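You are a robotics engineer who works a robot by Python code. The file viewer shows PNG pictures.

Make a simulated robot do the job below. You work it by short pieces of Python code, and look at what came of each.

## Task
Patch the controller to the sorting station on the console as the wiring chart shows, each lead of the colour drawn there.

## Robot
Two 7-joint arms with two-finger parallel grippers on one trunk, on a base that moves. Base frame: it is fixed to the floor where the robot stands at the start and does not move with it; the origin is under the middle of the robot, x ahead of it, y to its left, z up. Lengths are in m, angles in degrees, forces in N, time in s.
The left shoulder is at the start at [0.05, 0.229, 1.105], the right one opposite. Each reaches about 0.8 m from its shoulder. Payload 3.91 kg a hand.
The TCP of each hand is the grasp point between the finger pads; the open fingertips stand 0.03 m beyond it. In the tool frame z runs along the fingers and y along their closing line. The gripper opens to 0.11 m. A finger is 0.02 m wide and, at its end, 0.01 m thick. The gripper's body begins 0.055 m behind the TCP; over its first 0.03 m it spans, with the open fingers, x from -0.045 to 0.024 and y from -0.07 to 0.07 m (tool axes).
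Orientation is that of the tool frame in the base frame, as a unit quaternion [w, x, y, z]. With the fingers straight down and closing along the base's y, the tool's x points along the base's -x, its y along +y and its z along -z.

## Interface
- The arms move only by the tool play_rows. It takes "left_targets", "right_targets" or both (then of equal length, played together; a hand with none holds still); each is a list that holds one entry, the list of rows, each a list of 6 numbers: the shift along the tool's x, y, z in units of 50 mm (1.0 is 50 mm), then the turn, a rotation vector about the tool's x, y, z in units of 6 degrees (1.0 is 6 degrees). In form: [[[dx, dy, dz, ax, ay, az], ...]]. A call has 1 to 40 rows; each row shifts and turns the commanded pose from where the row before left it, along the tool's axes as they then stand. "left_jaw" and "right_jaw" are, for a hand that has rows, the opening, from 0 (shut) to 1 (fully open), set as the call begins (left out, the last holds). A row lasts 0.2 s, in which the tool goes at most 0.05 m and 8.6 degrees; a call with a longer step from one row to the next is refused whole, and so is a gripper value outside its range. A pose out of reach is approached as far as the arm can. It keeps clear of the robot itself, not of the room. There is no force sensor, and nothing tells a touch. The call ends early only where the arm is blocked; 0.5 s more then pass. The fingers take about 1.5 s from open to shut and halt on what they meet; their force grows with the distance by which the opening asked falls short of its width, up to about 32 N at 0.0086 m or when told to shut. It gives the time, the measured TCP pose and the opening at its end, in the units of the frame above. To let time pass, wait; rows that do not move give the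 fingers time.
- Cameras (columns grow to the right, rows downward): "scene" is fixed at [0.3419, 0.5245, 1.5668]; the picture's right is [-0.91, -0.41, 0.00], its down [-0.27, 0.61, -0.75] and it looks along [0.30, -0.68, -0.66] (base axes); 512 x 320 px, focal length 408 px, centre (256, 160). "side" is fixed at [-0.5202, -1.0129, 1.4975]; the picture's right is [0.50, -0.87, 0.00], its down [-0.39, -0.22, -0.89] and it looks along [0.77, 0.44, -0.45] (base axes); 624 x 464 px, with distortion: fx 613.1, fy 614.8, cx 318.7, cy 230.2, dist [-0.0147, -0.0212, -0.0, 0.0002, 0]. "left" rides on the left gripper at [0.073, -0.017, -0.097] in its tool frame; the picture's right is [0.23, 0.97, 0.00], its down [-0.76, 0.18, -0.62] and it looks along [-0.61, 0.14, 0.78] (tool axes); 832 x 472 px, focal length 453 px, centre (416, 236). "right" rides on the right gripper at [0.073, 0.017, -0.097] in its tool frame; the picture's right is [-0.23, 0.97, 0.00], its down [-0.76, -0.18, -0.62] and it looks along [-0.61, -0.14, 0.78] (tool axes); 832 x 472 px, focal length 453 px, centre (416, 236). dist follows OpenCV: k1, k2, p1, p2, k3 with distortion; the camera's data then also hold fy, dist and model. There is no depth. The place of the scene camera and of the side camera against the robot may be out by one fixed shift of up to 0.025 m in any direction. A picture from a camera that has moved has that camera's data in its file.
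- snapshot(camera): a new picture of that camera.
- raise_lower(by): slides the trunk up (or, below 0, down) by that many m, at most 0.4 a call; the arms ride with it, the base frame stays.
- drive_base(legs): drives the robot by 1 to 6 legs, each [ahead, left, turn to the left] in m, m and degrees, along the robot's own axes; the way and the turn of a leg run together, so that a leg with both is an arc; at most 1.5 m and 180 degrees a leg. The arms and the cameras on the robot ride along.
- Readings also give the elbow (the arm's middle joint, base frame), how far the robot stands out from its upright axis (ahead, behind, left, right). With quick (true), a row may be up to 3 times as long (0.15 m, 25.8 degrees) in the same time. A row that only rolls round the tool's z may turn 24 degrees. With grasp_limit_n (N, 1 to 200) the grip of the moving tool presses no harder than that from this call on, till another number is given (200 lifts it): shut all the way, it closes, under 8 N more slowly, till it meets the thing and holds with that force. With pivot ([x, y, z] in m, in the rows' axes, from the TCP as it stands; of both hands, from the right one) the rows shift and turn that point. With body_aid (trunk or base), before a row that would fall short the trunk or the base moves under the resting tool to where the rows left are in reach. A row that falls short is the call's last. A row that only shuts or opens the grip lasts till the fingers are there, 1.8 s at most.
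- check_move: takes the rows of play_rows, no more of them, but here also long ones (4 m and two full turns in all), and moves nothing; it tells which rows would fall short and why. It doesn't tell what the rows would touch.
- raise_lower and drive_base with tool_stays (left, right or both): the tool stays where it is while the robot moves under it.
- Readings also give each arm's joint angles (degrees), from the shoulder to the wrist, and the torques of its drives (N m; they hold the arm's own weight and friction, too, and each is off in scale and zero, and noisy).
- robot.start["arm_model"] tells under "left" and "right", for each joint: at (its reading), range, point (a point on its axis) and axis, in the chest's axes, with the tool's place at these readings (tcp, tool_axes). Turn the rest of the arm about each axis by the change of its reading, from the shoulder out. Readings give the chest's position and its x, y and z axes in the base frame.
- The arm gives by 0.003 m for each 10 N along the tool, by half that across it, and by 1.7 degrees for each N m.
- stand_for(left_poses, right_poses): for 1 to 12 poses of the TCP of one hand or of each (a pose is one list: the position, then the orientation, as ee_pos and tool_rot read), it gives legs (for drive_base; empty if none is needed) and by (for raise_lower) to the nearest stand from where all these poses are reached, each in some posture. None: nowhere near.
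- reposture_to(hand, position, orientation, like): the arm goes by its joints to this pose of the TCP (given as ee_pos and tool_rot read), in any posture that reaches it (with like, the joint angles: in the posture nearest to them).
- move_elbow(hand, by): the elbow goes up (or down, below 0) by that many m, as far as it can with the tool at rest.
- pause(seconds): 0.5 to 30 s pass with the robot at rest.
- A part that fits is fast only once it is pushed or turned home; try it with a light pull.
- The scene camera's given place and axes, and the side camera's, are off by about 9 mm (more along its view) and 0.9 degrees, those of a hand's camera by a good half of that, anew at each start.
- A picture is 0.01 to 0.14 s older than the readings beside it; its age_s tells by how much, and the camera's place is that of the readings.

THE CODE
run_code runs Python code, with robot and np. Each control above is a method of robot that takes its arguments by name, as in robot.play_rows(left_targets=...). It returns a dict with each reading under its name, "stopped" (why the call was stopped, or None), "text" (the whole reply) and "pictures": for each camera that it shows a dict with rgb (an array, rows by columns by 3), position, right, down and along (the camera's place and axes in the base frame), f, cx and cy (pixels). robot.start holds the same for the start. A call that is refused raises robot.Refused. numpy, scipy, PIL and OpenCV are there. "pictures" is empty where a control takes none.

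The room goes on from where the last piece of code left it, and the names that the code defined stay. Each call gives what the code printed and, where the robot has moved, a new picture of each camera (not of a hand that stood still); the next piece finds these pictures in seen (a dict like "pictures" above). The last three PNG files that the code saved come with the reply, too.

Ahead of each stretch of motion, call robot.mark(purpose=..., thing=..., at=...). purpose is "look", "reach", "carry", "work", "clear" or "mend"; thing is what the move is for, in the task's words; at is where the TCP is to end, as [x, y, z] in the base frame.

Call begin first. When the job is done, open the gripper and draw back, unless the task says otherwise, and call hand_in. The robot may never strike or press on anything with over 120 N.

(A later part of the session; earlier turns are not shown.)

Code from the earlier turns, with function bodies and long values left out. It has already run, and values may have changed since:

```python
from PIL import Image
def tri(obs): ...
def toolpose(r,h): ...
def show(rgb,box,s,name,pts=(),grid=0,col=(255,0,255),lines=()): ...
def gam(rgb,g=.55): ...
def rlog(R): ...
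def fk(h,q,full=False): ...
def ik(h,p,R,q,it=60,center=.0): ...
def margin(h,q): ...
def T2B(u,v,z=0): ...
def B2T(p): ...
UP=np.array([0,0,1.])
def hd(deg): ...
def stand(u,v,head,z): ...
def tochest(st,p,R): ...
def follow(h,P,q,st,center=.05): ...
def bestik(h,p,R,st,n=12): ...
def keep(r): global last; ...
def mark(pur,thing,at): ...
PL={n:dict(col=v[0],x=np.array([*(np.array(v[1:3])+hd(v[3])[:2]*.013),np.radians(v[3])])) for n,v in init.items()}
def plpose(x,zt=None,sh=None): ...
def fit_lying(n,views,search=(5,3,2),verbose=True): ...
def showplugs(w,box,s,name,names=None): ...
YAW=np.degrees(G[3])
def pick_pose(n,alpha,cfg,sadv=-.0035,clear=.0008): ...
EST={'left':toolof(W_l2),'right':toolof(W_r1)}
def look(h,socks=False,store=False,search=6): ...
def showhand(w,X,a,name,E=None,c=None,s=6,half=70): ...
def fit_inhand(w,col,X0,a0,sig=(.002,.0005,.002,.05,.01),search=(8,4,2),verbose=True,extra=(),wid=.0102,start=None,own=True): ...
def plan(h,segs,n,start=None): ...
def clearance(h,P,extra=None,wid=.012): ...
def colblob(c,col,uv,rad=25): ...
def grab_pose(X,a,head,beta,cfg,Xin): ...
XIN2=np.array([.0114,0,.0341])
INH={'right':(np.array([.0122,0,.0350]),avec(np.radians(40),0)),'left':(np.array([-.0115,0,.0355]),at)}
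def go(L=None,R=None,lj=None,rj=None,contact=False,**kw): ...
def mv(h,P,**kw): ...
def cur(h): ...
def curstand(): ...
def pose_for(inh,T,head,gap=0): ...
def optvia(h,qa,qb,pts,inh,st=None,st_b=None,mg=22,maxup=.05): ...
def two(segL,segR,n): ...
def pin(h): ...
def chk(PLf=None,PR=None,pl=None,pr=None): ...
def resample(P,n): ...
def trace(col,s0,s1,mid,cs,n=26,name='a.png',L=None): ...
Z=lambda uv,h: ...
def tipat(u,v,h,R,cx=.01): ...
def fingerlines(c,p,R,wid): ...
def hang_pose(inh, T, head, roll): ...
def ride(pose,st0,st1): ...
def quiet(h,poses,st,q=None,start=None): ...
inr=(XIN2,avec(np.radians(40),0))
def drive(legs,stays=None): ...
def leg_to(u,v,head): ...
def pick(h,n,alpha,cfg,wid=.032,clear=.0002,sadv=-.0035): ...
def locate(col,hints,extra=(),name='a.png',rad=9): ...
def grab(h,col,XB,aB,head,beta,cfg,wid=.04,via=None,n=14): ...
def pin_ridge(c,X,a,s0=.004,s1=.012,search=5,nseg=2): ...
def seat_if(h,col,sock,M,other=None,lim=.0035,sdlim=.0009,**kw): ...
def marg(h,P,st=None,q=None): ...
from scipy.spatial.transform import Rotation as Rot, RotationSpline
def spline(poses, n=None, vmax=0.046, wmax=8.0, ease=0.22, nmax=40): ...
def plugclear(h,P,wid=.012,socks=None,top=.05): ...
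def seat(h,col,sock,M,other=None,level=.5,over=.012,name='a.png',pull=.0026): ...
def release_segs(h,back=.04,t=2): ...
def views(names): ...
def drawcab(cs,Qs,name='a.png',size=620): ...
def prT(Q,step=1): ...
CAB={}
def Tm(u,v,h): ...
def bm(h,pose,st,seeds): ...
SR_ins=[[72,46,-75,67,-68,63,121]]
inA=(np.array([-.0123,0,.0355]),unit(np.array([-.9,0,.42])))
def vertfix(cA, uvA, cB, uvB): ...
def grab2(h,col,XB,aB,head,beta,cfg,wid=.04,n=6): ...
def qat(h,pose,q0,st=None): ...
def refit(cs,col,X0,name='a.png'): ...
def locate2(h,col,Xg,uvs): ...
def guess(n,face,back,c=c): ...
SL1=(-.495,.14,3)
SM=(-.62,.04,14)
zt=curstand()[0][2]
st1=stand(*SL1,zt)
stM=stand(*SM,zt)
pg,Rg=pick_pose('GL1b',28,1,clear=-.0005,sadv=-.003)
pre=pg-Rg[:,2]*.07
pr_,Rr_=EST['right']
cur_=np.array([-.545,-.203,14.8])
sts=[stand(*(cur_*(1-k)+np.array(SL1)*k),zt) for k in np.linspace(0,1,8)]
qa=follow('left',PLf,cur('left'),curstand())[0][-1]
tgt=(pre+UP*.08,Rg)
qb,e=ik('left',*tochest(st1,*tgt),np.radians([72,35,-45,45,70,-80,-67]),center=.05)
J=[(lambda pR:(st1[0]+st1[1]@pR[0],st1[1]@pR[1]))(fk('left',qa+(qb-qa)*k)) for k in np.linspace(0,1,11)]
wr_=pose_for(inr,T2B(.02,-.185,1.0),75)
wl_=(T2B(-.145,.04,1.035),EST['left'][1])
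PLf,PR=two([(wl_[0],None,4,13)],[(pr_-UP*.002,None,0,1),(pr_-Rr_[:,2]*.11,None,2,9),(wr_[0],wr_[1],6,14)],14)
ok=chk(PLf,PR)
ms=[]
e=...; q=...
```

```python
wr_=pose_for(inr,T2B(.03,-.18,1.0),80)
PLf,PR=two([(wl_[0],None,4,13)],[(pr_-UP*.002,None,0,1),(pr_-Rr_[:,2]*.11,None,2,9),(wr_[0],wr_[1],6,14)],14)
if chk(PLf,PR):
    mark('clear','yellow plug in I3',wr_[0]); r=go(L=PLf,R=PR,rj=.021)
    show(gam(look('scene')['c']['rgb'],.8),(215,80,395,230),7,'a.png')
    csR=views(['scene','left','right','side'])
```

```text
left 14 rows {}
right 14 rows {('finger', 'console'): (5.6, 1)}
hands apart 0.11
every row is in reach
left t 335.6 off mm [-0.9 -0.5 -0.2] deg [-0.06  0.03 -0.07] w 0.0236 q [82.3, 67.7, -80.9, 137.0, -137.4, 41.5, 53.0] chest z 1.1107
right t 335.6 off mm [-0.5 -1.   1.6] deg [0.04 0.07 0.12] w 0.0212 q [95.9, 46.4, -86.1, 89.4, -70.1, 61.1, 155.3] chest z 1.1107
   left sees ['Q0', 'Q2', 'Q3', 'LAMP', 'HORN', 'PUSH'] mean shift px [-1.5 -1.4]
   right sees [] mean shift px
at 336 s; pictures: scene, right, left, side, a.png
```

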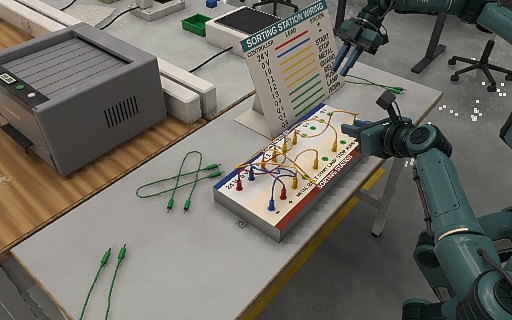

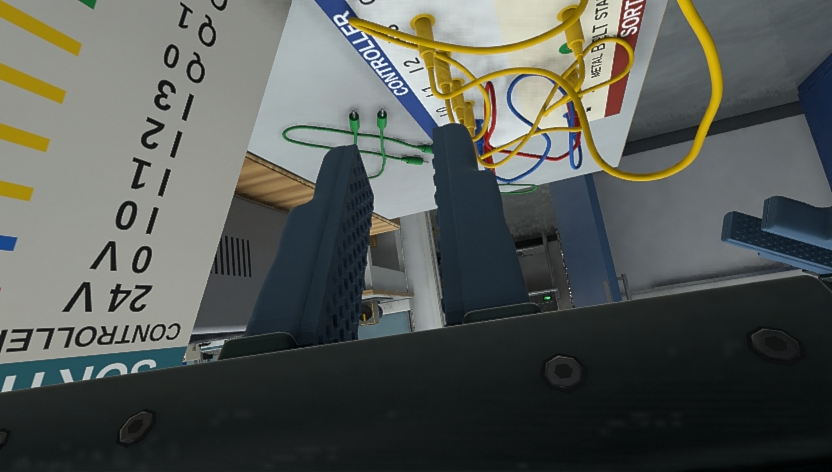

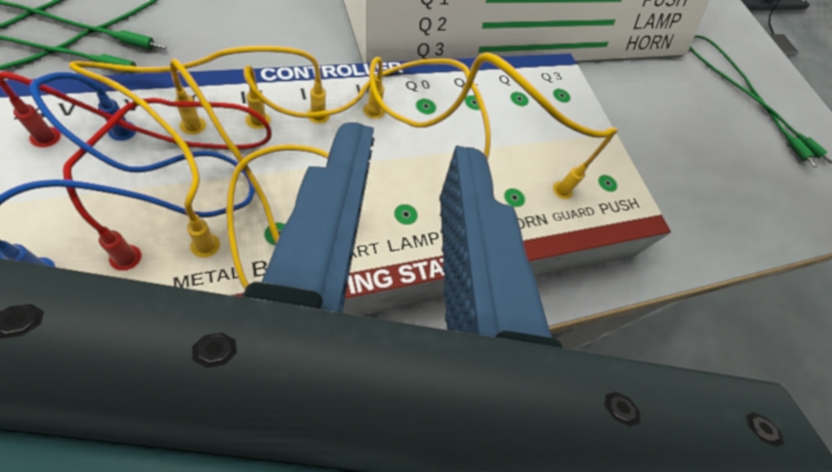

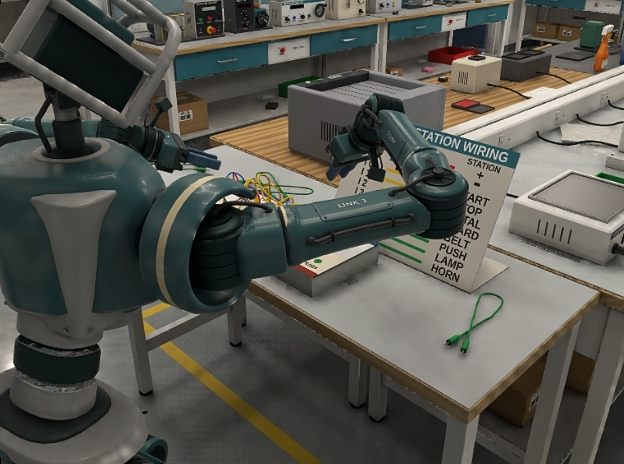

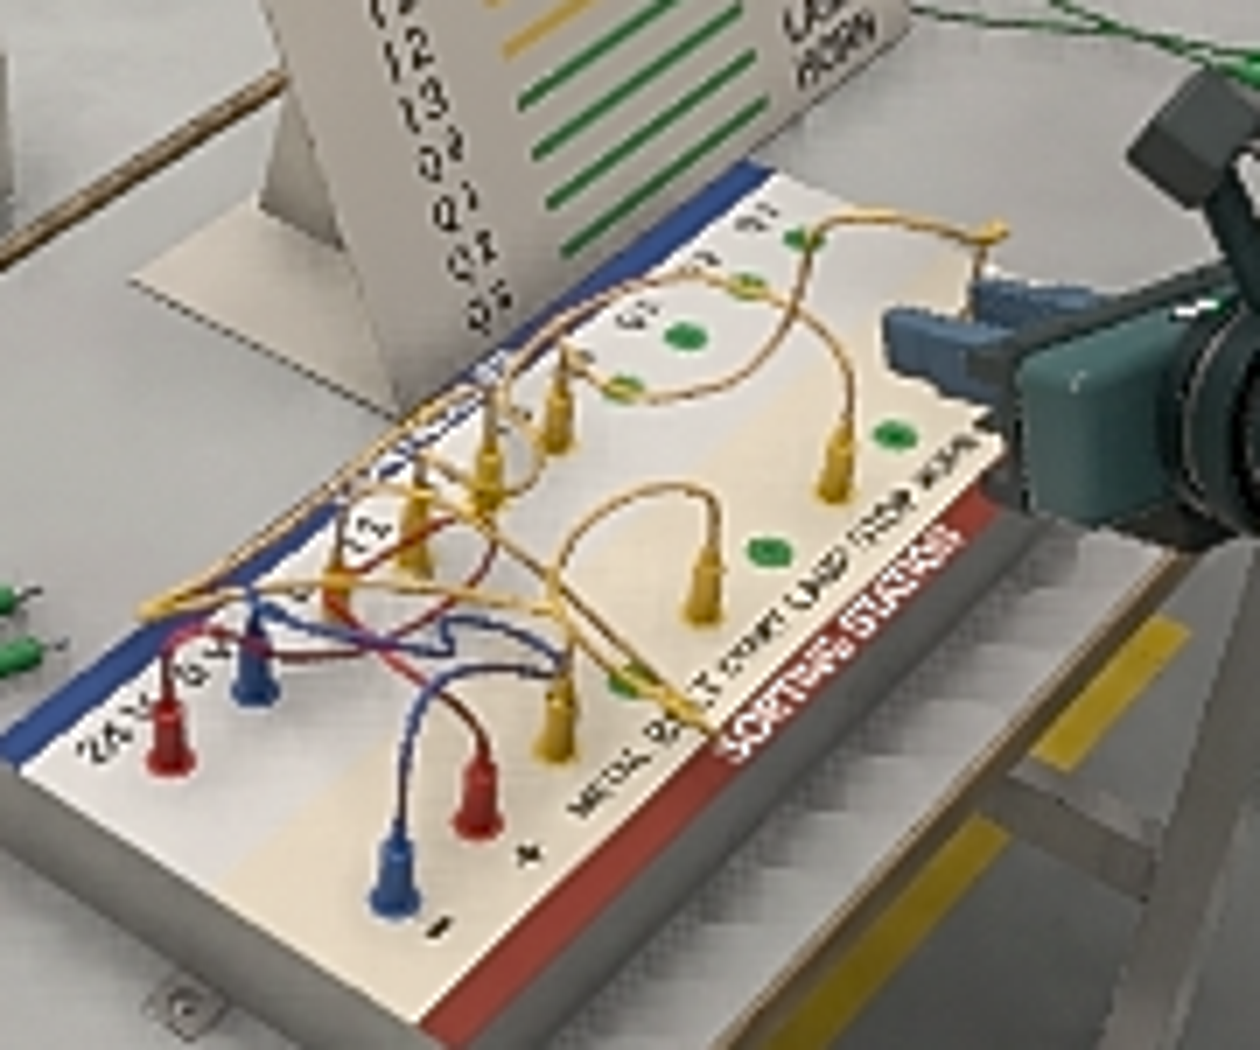

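```python
CAB['y3']=trace('yellow','I3','GUARD',[Tm(35,-15,55),Tm(15,-35,45),Tm(-5,-60,55),Tm(-20,-75,95),Tm(-35,-85,125),Tm(-70,-110,125),Tm(-90,-150,100),Tm(-65,-162,70)],csR[:3],L=.375)
CAB['y1']=trace('yellow','I1','STOP',[Tm(35,62,48),Tm(25,30,30),Tm(48,-7,17),Tm(90,-30,12),Tm(95,-50,35),Tm(50,-65,65),Tm(-10,-72,75),Tm(-45,-70,58)],csR[:3],L=.375)
prT(CAB['y3']); prT(CAB['y1']); drawcab(csR[:3],[CAB['y3'],CAB['y1']],size=520)
mark('reach','green lead for Q0-BELT',pg); r=drive([leg_to(*SL1)],stays='right'); print(r['left_joint angles'])
```

```text
yellow length 0.376
yellow length 0.374
[(50, -23, 37), (40, -17, 47), (27, -12, 50), (12, -13, 50), (-2, -18, 54), (-14, -24, 60), (-24, -30, 69), (-31, -36, 81), (-34, -39, 96), (-36, -41, 110), (-37, -40, 125), (-43, -38, 139), (-54, -41, 148), (-68, -46, 149), (-79, -56, 145), (-85, -68, 138), (-85, -81, 132), (-83, -94, 124), (-78, -106, 115), (-72, -117, 107), (-66, -128, 98), (-60, -139, 90), (-55, -149, 80), (-52, -156, 67), (-50, -160, 52), (-50, -161, 37)]
[(50, 69, 37), (43, 70, 50), (29, 66, 49), (23, 55, 41), (23, 41, 34), (26, 27, 30), (30, 13, 27), (38, 2, 22), (49, -7, 15), (61, -14, 10), (73, -21, 5), (83, -31, 2), (87, -45, 5), (84, -57, 14), (76, -66, 24), (67, -72, 33), (56, -77, 43), (45, -80, 52), (32, -79, 59), (18, -77, 65), (4, -74, 70), (-11, -73, 73), (-25, -72, 71), (-39, -71, 64), (-46, -70, 52), (-50, -69, 37)]
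t 343.0 stand T [-0.498  0.142  1.115] heading 3.1 L [-0.056  0.298  1.035] R [ 0.026 -0.189  1.034] [90.8, 68.3, -79.2, 78.4, -55.6, 84.4, 115.2] [0.555, 0.295, 0.568, 0.568]
[81.3, 67.7, -81.2, 137.0, -138.9, 41.1, 53.5]
at 343 s; pictures: scene, right, left, side, a.png
```

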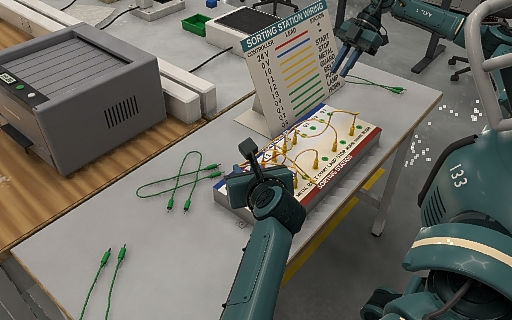

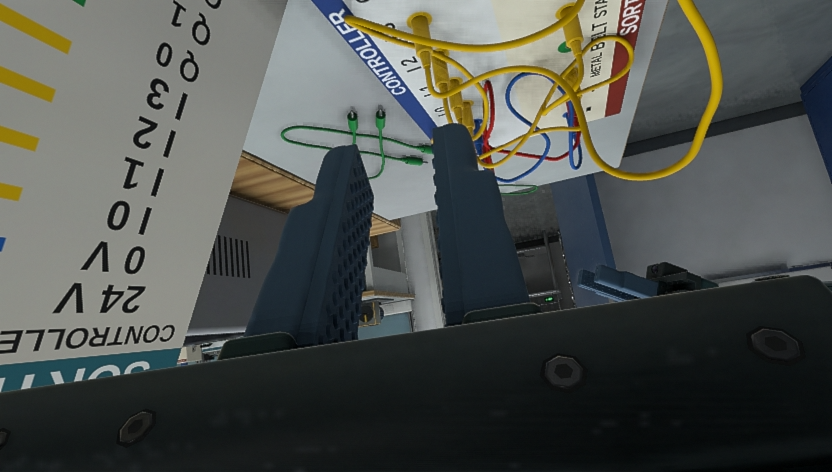

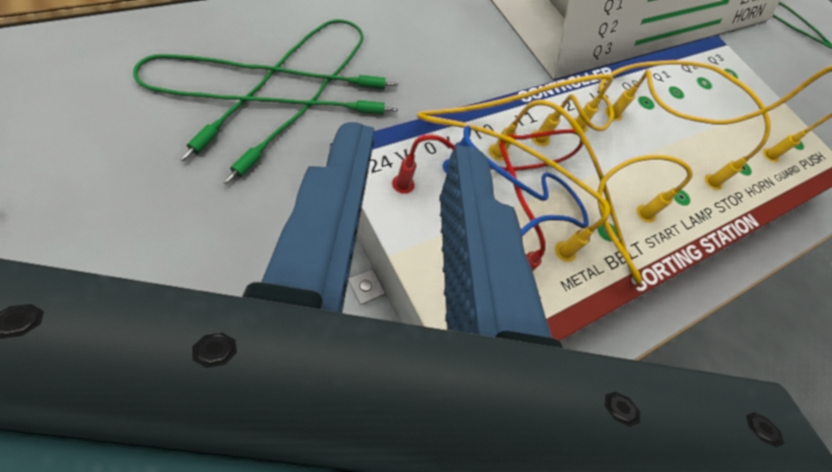

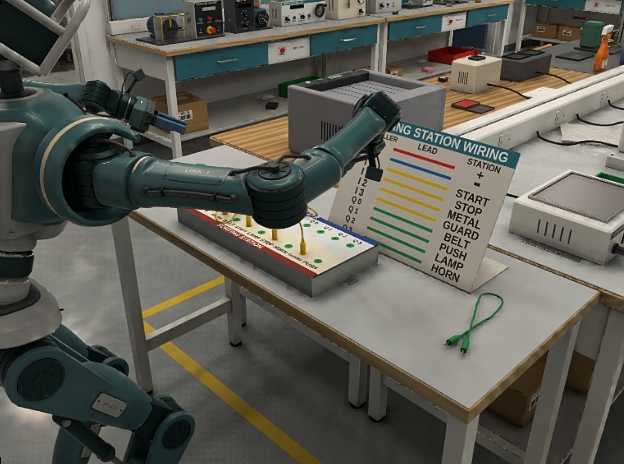

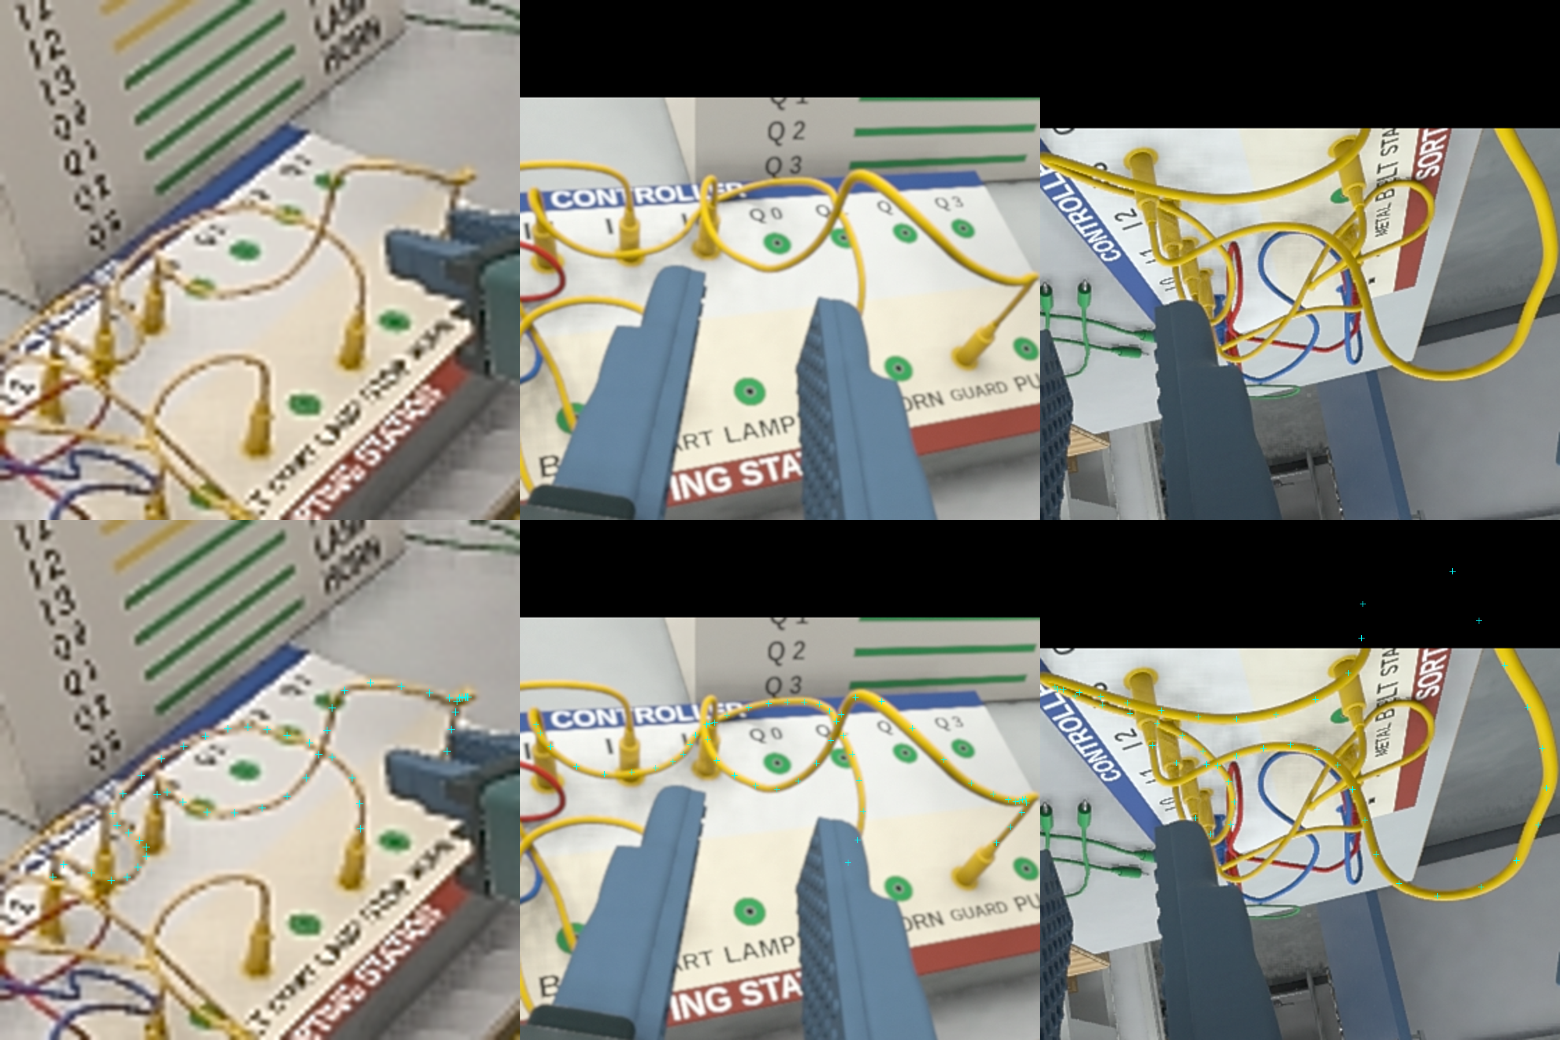

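```python
def quat(R):
    q=Rot.from_matrix(R).as_quat(); return [float(q[3]),float(q[0]),float(q[1]),float(q[2])]
tgt=(pre+UP*.05,Rg); qb,e=ik('left',*tochest(curstand(),*tgt),np.radians([72,38,-50,48,80,-85,-55]),center=.03); print(np.degrees(qb).round(),e,B2T(tgt[0]))
try:
    r=keep(robot.reposture_to(hand='left',position=[float(v) for v in tgt[0]],orientation=quat(Rg),like=[float(v) for v in np.degrees(qb)]))
    EST['left']=tgt; print(r['clock'],r['left_joint angles'],(toolpose(r,'left')[0]-tgt[0])*1e3,np.degrees(rlog(toolpose(r,'left')[1]@Rg.T)))
    w=look('left'); fit_lying('GL1b',[w],search=(10,5,3,2)); fit_lying('GL1a',[w],search=(10,5,3,2)); showplugs(w,(200,0,700,330),3,'a.png',['GL1a','GL1b'])
except robot.Refused as e: print('refused',e)
```

```text
[ 72.  40. -48.  50.  82. -86. -53.] 3.353704806962076e-06 [0.1152 0.5313 0.9428]
348.3 [71.2, 39.8, -45.4, 50.7, 80.2, -87.3, -52.7] [-1.1477  0.3751 -0.1801] [-0.024  -0.2582  0.3198]
GL1b [0.8186 0.1475] -68.7 moved [-0.4  1.8] [(52, 0.16)]
GL1a [0.8433 0.1705] -73.4 moved [-0.3  1.7] [(46, 0.16)]
at 348 s; pictures: scene, left, side, a.png
```

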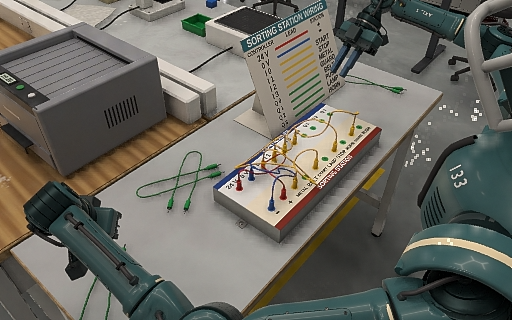

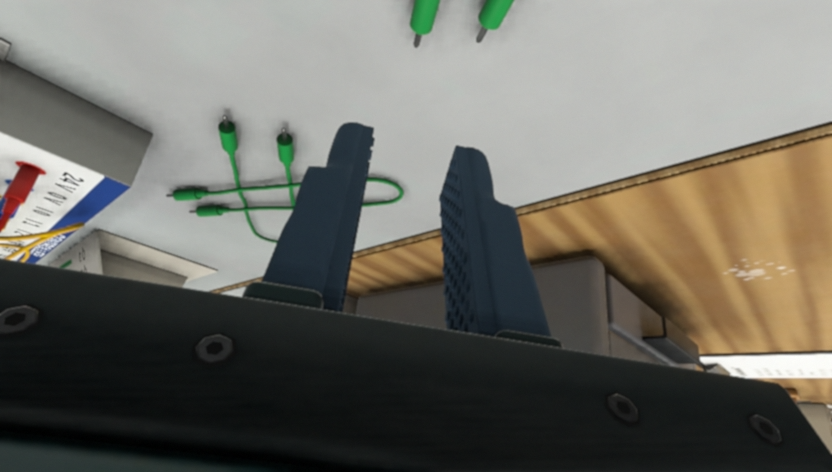

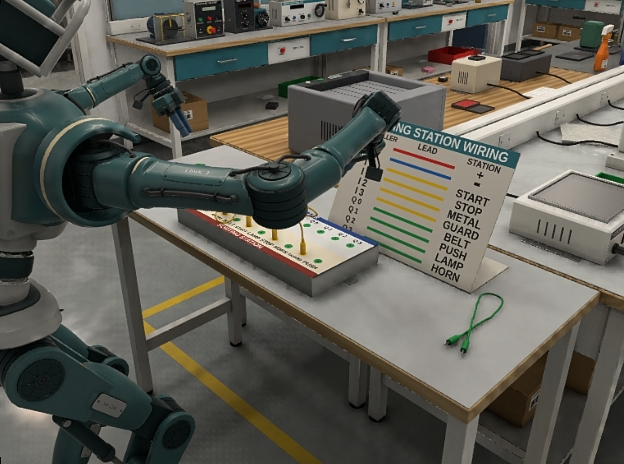

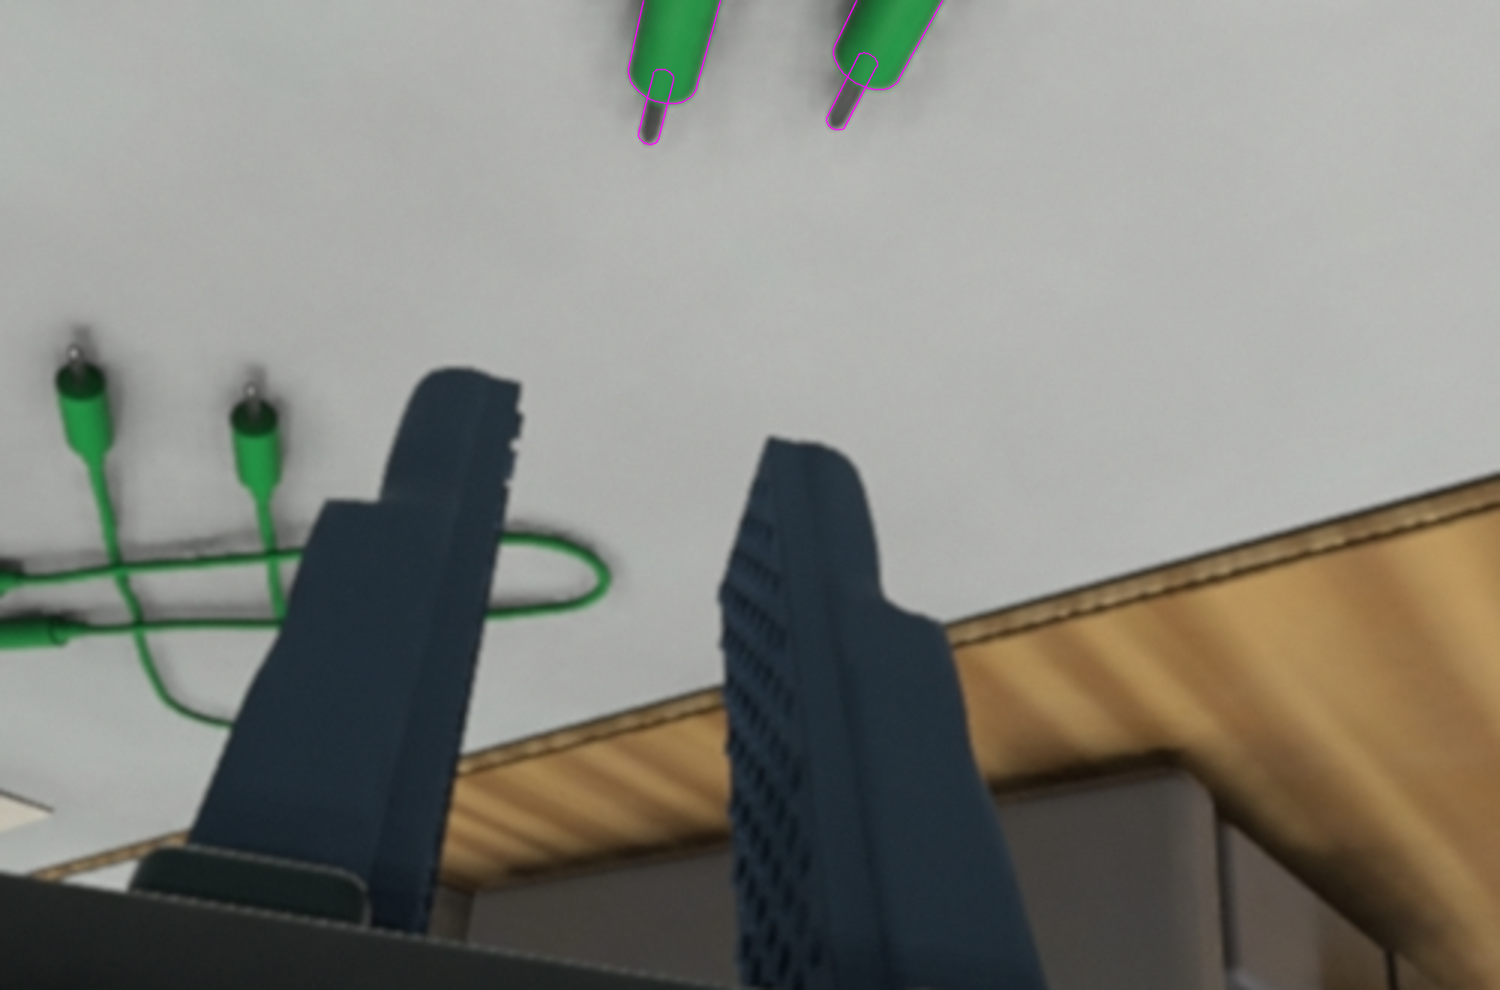

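```python
def pick2(h,n,alpha,cfg,wid=.03,clear=-.0003,sadv=-.0035,rows=10):
    col=PL[n]['col']; pg,Rg=pick_pose(n,alpha,cfg,clear=clear,sadv=sadv); X,a=plpose(PL[n]['x']); X0,a0=Rg.T@(X-pg),Rg.T@a; K='L' if h=='left' else 'R'; J='lj' if h=='left' else 'rj'
    P=plan(h,[(pg+UP*.018,Rg,0,rows*.7),(pg,None,rows*.35,rows)],rows)
    if not chk(*((P,None) if h=='left' else (None,P))): return False
    r=go(**{K:P,J:wid})
    w=look(h); X1,a1,E=fit_inhand(w,col,X0,a0,sig=(.001,.003,.001,.015,.05),wid=wid); im0=showhand(w,X1,a1,None,E[0],half=80,s=3)
    print('planned',(X0*1e3).round(1))
    if np.linalg.norm(X1-X0)>.005 or len(E[0])<30: Image.fromarray(im0).save('a.png'); print('not as planned'); return False
    d=Rg@((X1-X0)*[1,0,1]); d[2]=np.clip(d[2],-.0015,.001); d=d if np.linalg.norm(d)>.0012 else d*0; print('trim',(d*1e3).round(1))
    r=go(**{K:[EST[h],(EST[h][0]+d,EST[h][1])],J:0})
    w=look(h); X2,a2,E=fit_inhand(w,col,(X1-Rg.T@d)*[1,0,1]+[0,-.0004 if h=='left' else .0002,0],a0,sig=(.0007,.0004,.0007,.015,.01))
    Image.fromarray(np.hstack([im0,showhand(w,X2,a2,None,E[0],half=80,s=3)])).save('a.png'); INH[h]=(X2,a2)
    return .009<r[h+'_width']<.0115
mark('reach','green lead for Q0-BELT',pg); print(pick2('left','GL1b',28,1,wid=.029,sadv=-.003),INH['left'])
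```

```text
left 10 rows {('finger', 'table'): (-0.3, 10)}
hands apart 0.626
every row is in reach
left t 350.7 off mm [-0.8 -0.1  1.1] deg [-0.05 -0.1   0.2 ] w 0.0284 q [64.3, 31.6, -45.6, 39.0, 77.5, -75.7, -60.4] chest z 1.1143
in hand X mm [-12.68   0.59  37.47] beta,gam [-62.1  -0.2] sd [0.26 0.05 0.37] [0.4 0.2] tip [-25.49   0.55  44.27] [(96, 0.18)]
planned [-11.1   0.   34.2]
trim [ 1.  -2.7 -1.5]
left t 351.5 off mm [0.2 1.6 1.1] deg [-0.07  0.08  0.1 ] w 0.0102 q [64.5, 31.2, -45.7, 38.3, 77.4, -75.6, -60.6] chest z 1.1143
in hand X mm [-11.19  -0.63  34.71] beta,gam [-62.1   0.1] sd [0.38 0.11 0.58] [0.9 0.6] tip [-24.    -0.61  41.5 ] [(19, 0.25)]
True (array([-0.0112, -0.0006,  0.0347]), array([-0.8837,  0.0012,  0.4681]))
at 352 s; pictures: scene, left, side, a.png
```

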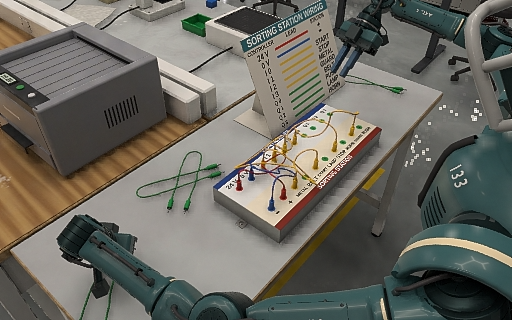

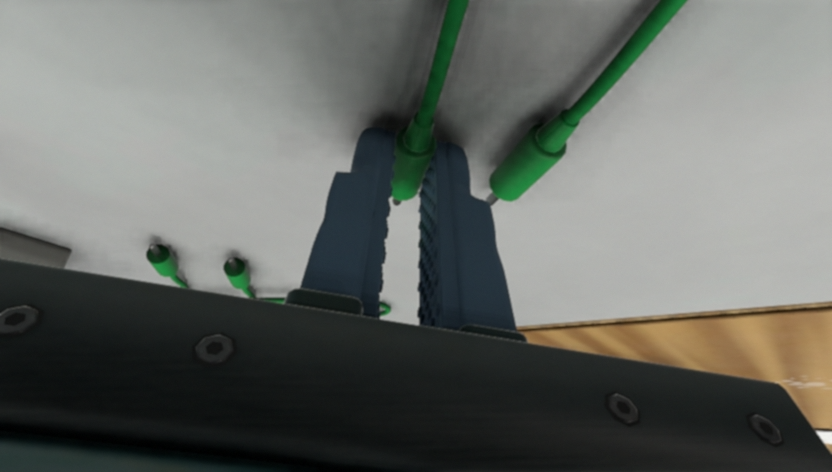

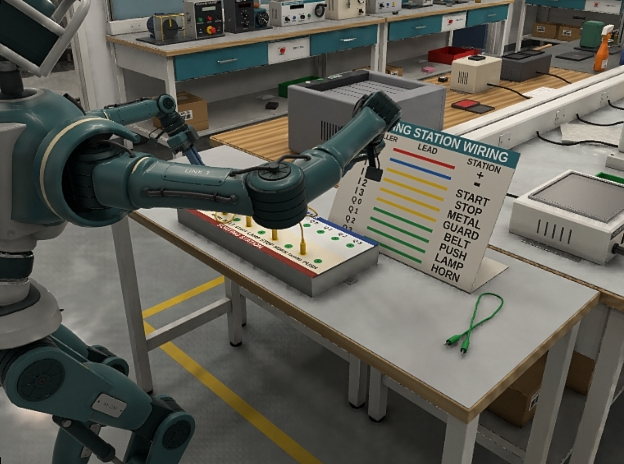

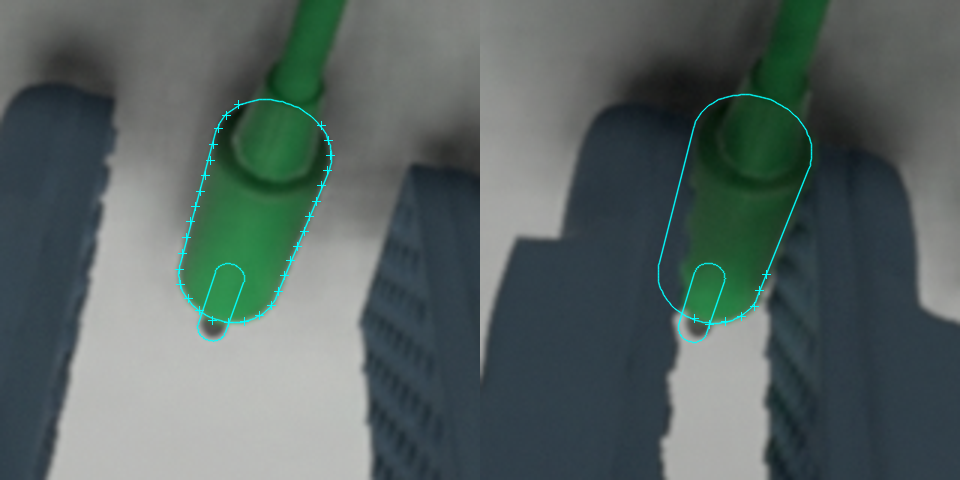

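```python
inh=INH['left']; p0,R0=EST['left']; zt=curstand()[0][2]; stM=stand(*SM,zt)
for hh,ro in[(-20,30),(-10,25),(0,20),(-20,15)]:
    hp=hang_pose(inh,T2B(.02,-.065,1.32),hh,ro); print(hh,ro,qat('left',hp,[125,10,-75,80,70,-50,-100]),qat('left',hp,[125,10,-75,80,70,-50,-100],stM))
```

```text
-20 30 ([127, -7, -81, 72, 62, -59, -88], 0.0, 16) ([119, -15, -77, 42, 79, -42, -126], 0.0, 8)
-10 25 ([132, -14, -82, 60, 69, -68, -92], 0.0, 9) ([124, -23, -77, 26, 80, -52, -127], 0.02, 0)
0 20 ([136, -23, -82, 42, 73, -77, -98], 0.023, 0) ([133, -23, -70, 2, 79, -60, -142], 0.195, 0)
-20 15 ([131, -12, -81, 61, 73, -64, -108], 0.0, 11) ([124, -23, -75, 23, 86, -52, -148], 0.019, 0)
at 352 s; pictures: none, as the robot has not moved
```

```python
hp=hang_pose(inh,T2B(.02,-.065,1.32),-22,30)
for s_ in[(-.59,0,12),(-.58,.03,10),(-.57,.05,10),(-.56,.02,8),(-.58,.06,6)]:
    st=stand(*s_,zt); a=qat('left',hp,[125,10,-75,80,70,-50,-100],st)
    o=quiet('left',[hang_pose(inh,T2B(.06,.06,1.13),-20,15),pose_for(inh,T2B(.0,.1,1.02),-15),pose_for(inh,T2B(-.09,.06,.9),-10),pose_for(inh,'BELT',-10,-.012)],st,q=np.radians(a[0]),start=hp)
    print(s_,a,[x[2] for x in o],o[-1][0],[x[::2] for x in quiet('right',[pose_for(inr,T2B(.05,-.07,.98),72),pose_for(inr,'Q0',85,-.012)],st,start=EST['right'])])
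```

```text
(-0.59, 0, 12) ([118, 1, -78, 64, 74, -44, -116], 0.0, 24) [24, 41, 27, 27] [68, 21, -96, 104, 4, -64, -95] [([93, 48, -86, 76, -68, 62, 145], 27), ([77, 42, -85, 63, -61, 60, 116], 28)]
(-0.58, 0.03, 10) ([120, 0, -79, 66, 71, -46, -110], 0.0, 23) [23, 38, 27, 27] [67, 19, -96, 105, 3, -69, -94] [([92, 49, -85, 77, -66, 64, 142], 30), ([77, 43, -85, 64, -61, 61, 114], 30)]
(-0.57, 0.05, 10) ([121, -2, -80, 65, 69, -46, -107], 0.0, 21) [21, 38, 27, 27] [68, 15, -97, 105, 3, -72, -92] [([92, 53, -85, 80, -66, 64, 141], 31), ([76, 47, -85, 67, -60, 61, 114], 31)]
(-0.56, 0.02, 8) ([120, 7, -80, 75, 68, -48, -105], 0.0, 30) [30, 31, 20, 20] [66, 23, -96, 112, 1, -72, -93] [([93, 48, -86, 81, -67, 62, 145], 27), ([77, 42, -86, 69, -62, 59, 118], 27)]
(-0.58, 0.06, 6) ([120, 0, -81, 66, 68, -48, -106], 0.0, 23) [23, 37, 27, 27] [68, 17, -97, 105, 3, -73, -91] [([92, 45, -85, 72, -64, 66, 136], 33), ([77, 38, -84, 57, -59, 65, 109], 36)]
at 352 s; pictures: none, as the robot has not moved
```

```python
SM=(-.58,.04,9); qh=np.radians(qat('left',hp,[125,10,-75,80,70,-50,-100])[0])
vs=optvia('left',cur('left'),qh,[T2B(.125,.515,.94),T2B(.105,.52,1.1),T2B(.09,.48,1.25),T2B(.06,.25,1.325)],inh,mg=18)
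P=spline([(p0,R0),(p0+UP*.03,R0)]+vs+[hp],n=38); print(len(P)-1,marg('left',P)); print([B2T(p+R@inh[0]).round(2).tolist() for p,R in P[::3]])
ok=len(P)<=41 and chk(P,None,pin('left'))
```

```text
via [74, 44, -52, 59, 80, -85, -70] tool head -39 pitch -64 pin(T) [ 0.33 -0.94 -0.11]
   via [90, 51, -56, 72, 80, -89, -81] tool head -18 pitch -56 pin(T) [ 0.13 -0.95 -0.28]
   via [107, 49, -60, 77, 79, -87, -93] tool head -10 pitch -41 pin(T) [ 0.04 -0.87 -0.49]
   via [119, 31, -68, 87, 76, -79, -91] tool head -18 pitch -28 pin(T) [-0.07 -0.7  -0.71]
38 (0.0, [36, 37, 32, 29, 26, 25, 27, 31, 33, 37, 38, 26, 18], [122, -7, -74, 73, 56, -61, -92])
[[0.15, 0.48, 0.8], [0.15, 0.48, 0.83], [0.14, 0.5, 0.88], [0.12, 0.52, 0.96], [0.11, 0.52, 1.06], [0.1, 0.51, 1.16], [0.09, 0.48, 1.25], [0.08, 0.41, 1.29], [0.07, 0.3, 1.32], [0.05, 0.2, 1.33], [0.04, 0.1, 1.33], [0.03, 0.01, 1.32], [0.02, -0.05, 1.32]]
left 38 rows {('finger', 'table'): (-1.5, 0), ('pin', 'table'): (4.4, 0)}
hands apart 0.215
every row is in reach
at 352 s; pictures: scene, side
```

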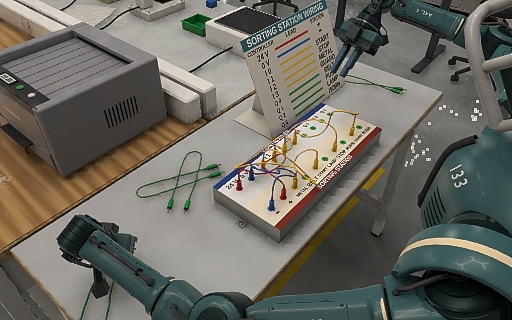

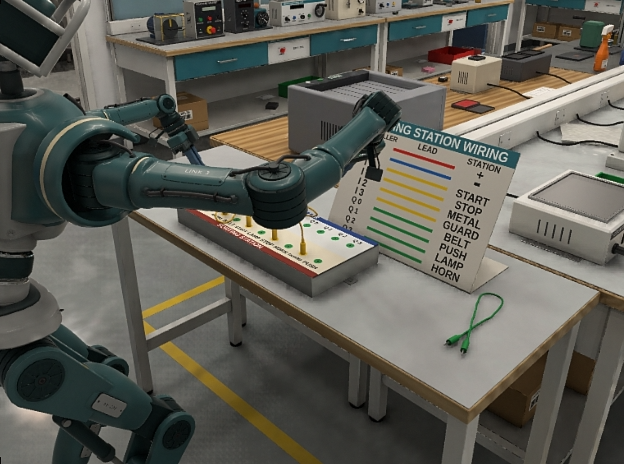

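```python
hp=hang_pose(inh,T2B(.025,-.075,1.33),-22,28)
vs=optvia('left',cur('left'),qh,[T2B(.125,.515,.94),T2B(.105,.52,1.11),T2B(.095,.48,1.27),T2B(.075,.26,1.35)],inh,mg=18)
P=spline([(p0,R0),(p0+UP*.03,R0)]+vs+[hp],n=40); print(len(P)-1,marg('left',P),qat('left',hp,[125,10,-75,80,70,-50,-100],stand(*SM,zt)))
if len(P)<=41 and chk(P,None,pin('left')):
    mark('carry','green lead for Q0-BELT',hp[0]); r=mv('left',P); r=drive([leg_to(*SM)],stays='both'); print(r['left_joint angles'])
```

```text
via [74, 44, -52, 59, 80, -85, -70] tool head -39 pitch -64 pin(T) [ 0.33 -0.94 -0.11]
   via [91, 50, -55, 71, 80, -89, -81] tool head -18 pitch -56 pin(T) [ 0.13 -0.95 -0.28]
   via [109, 47, -60, 74, 78, -87, -93] tool head -10 pitch -39 pin(T) [ 0.06 -0.87 -0.48]
   via [120, 30, -68, 82, 75, -77, -93] tool head -17 pitch -26 pin(T) [-0.03 -0.71 -0.7 ]
40 (0.0, [36, 37, 33, 29, 26, 25, 27, 31, 33, 36, 40, 29, 19, 14], [123, -10, -74, 66, 59, -61, -97]) ([121, -4, -79, 59, 73, -47, -115], 0.0, 19)
left 40 rows {('finger', 'table'): (-1.5, 0), ('pin', 'table'): (4.4, 0)}
hands apart 0.212
every row is in reach
left t 359.9 off mm [-0.2  0.2  0.7] deg [-0.13  0.18 -0.03] w 0.0102 q [115.6, -12.9, -62.7, 66.2, 48.9, -67.8, -102.5] chest z 1.1148
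t 363.4 stand T [-0.583  0.038  1.115] heading 8.7 L [ 0.002 -0.058  1.348] R [ 0.027 -0.193  1.034] [91.4, 57.3, -79.7, 70.1, -59.6, 79.2, 121.9] [0.614, 0.295, 0.295, 0.541]
[110.6, -8.2, -59.4, 57.7, 57.2, -57.3, -121.9]
at 364 s; pictures: scene, right, left, side
```

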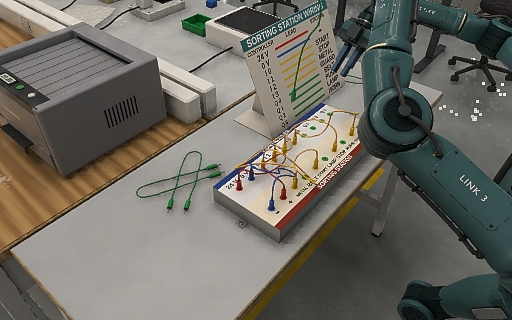

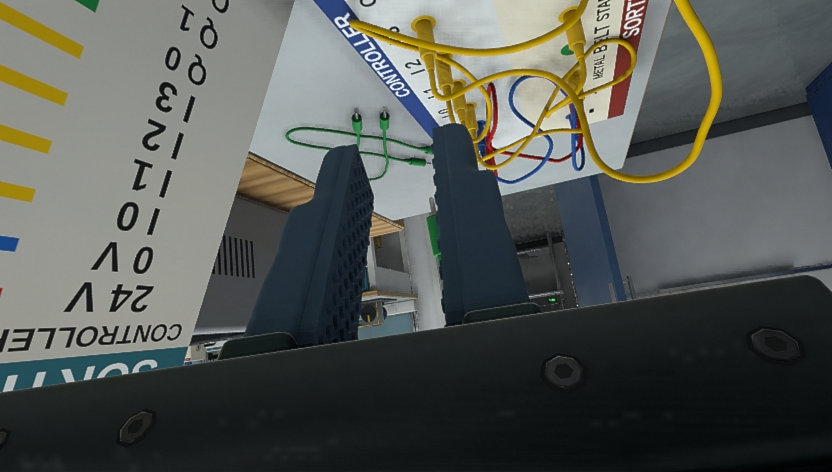

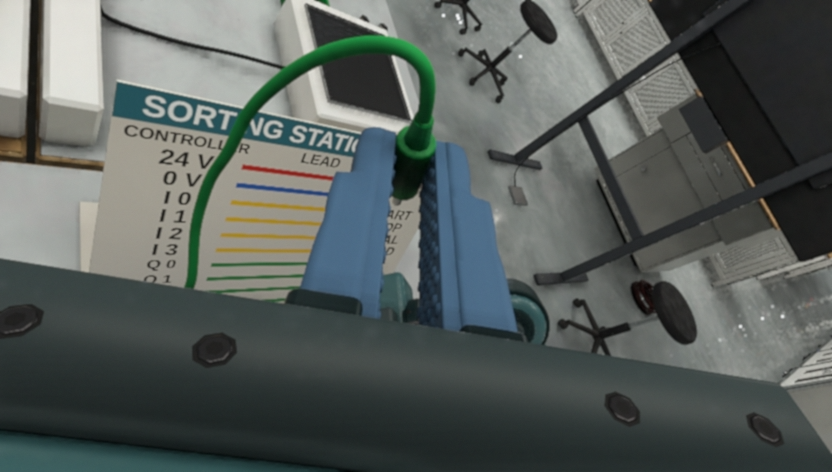

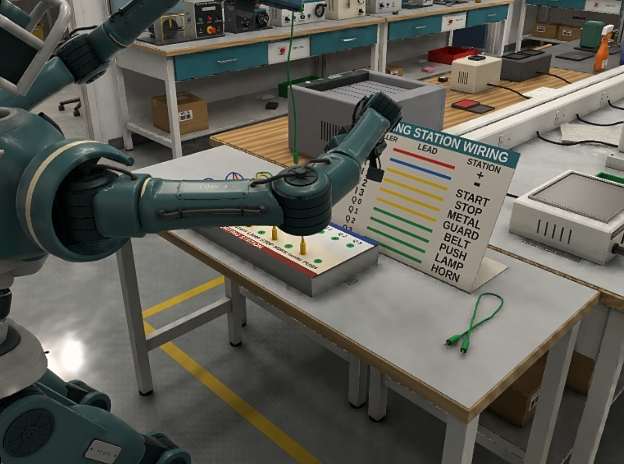

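```python
cs=views(['scene','side','right']); uvs=[colblob(cs[0],'green',(293,95),5),colblob(cs[1],'green',(296,158),6),(437,235)]
Xc,e=tri(list(zip(cs,[np.array(u) for u in uvs]))); print(B2T(Xc),np.round(e,1).tolist())
XB,aB=refit(cs[:2],'green',Xc-UP*.014,'b.png')
pb,Rb=grab_pose(XB,-UP,78,39,2,XIN2); f=hd(78+YAW); P=plan('right',[(pb-f*.05,Rb,0,8)],8)
if chk(None,P) and np.abs(e).max()<6:
    mark('reach','green lead, second plug',pb); r=go(R=P,rj=.04); XB,aB=refit(views(['scene','side','right']),'green',XB)
```

```text
right sees [] mean shift px 
[ 0.0648 -0.0171  1.0034] [[-0.7, -0.8], [-0.1, 2.2], [2.3, 4.5]]
plug T [ 0.0635 -0.0192  0.9883] dir [ 0.013 -0.025 -1.   ] 34 [20, 21]
right 8 rows {}
hands apart 0.142
every row is in reach
right t 366.0 off mm [-0.1  0.7 -0.3] deg [ 0.07 -0.16  0.1 ] w 0.0403 q [91.3, 43.9, -81.6, 68.8, -64.7, 71.1, 132.9] chest z 1.1148
   right sees [] mean shift px 
plug T [ 0.065  -0.0184  0.9881] dir [ 0.046  0.009 -0.999] 102 [20, 1, 100]
at 366 s; pictures: scene, right, side, b.png, a.png
```

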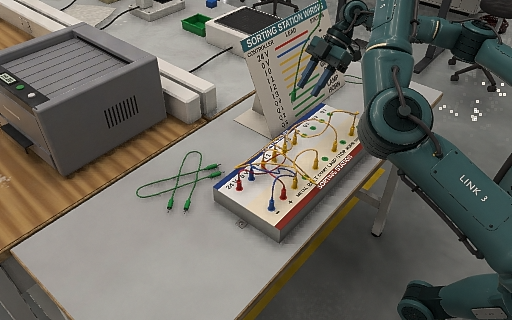

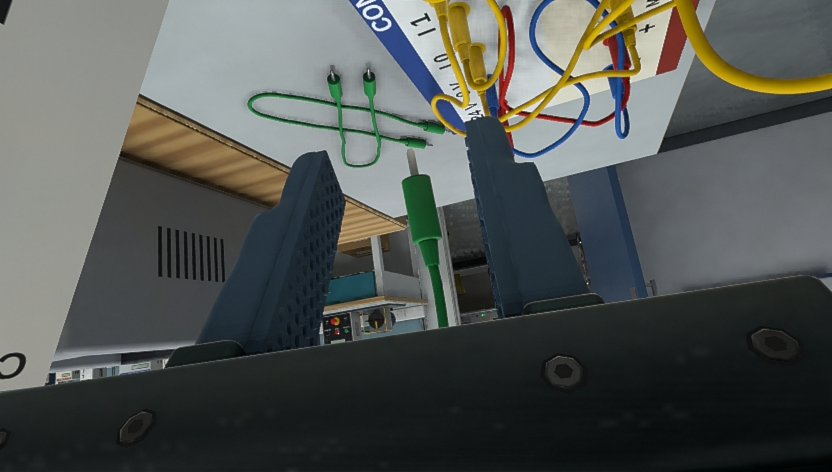

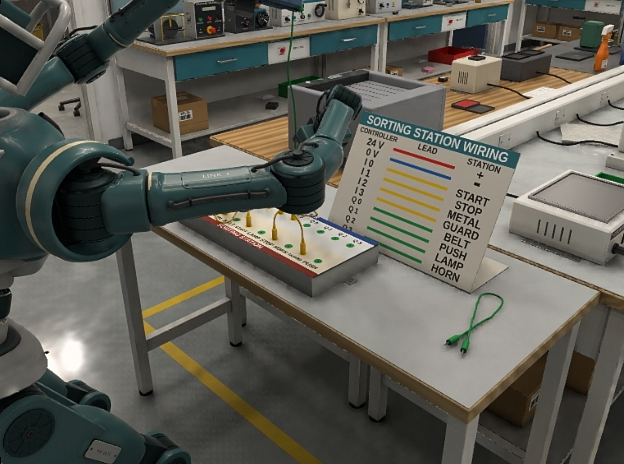

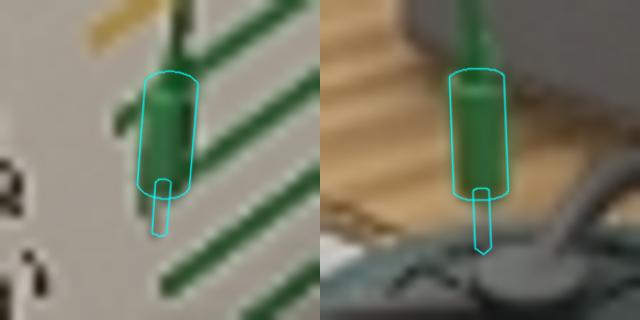

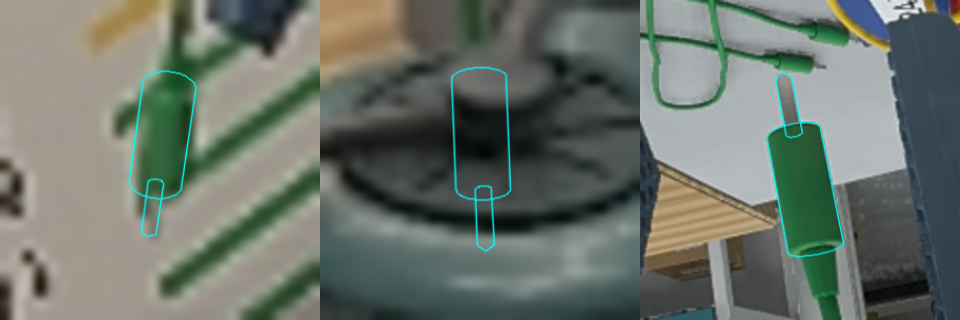

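```python
print(grab2('right','green',XB,aB,78,39,2))
```

```text
right 6 rows {}
hands apart 0.12
every row is in reach
right t 367.5 off mm [ 0.   1.5 -1.6] deg [-0.11 -0.22  0.26] w 0.0403 q [91.5, 37.3, -82.2, 66.0, -66.9, 67.7, 135.4] chest z 1.1148
in hand X mm [11.81  0.04 34.25] beta,gam [38.5 -1.3] sd [0.23 0.07 0.29] [1.5 0.3] tip [20.84 -0.28 45.59] [(94, 0.08)]
off mm [0.4 0.  0.1]
right t 368.4 off mm [ 0.1  0.9 -1.2] deg [-0.08 -0.15  0.18] w 0.0103 q [91.5, 37.3, -82.2, 66.0, -66.9, 67.7, 135.4] chest z 1.1148
in hand X mm [12.18  0.02 33.15] beta,gam [38.7 -0.1] sd [0.26 0.1  0.45] [1.4 0.6] tip [21.25 -0.   44.47] [(34, 0.67)]
True
at 369 s; pictures: scene, right, side, a.png
```

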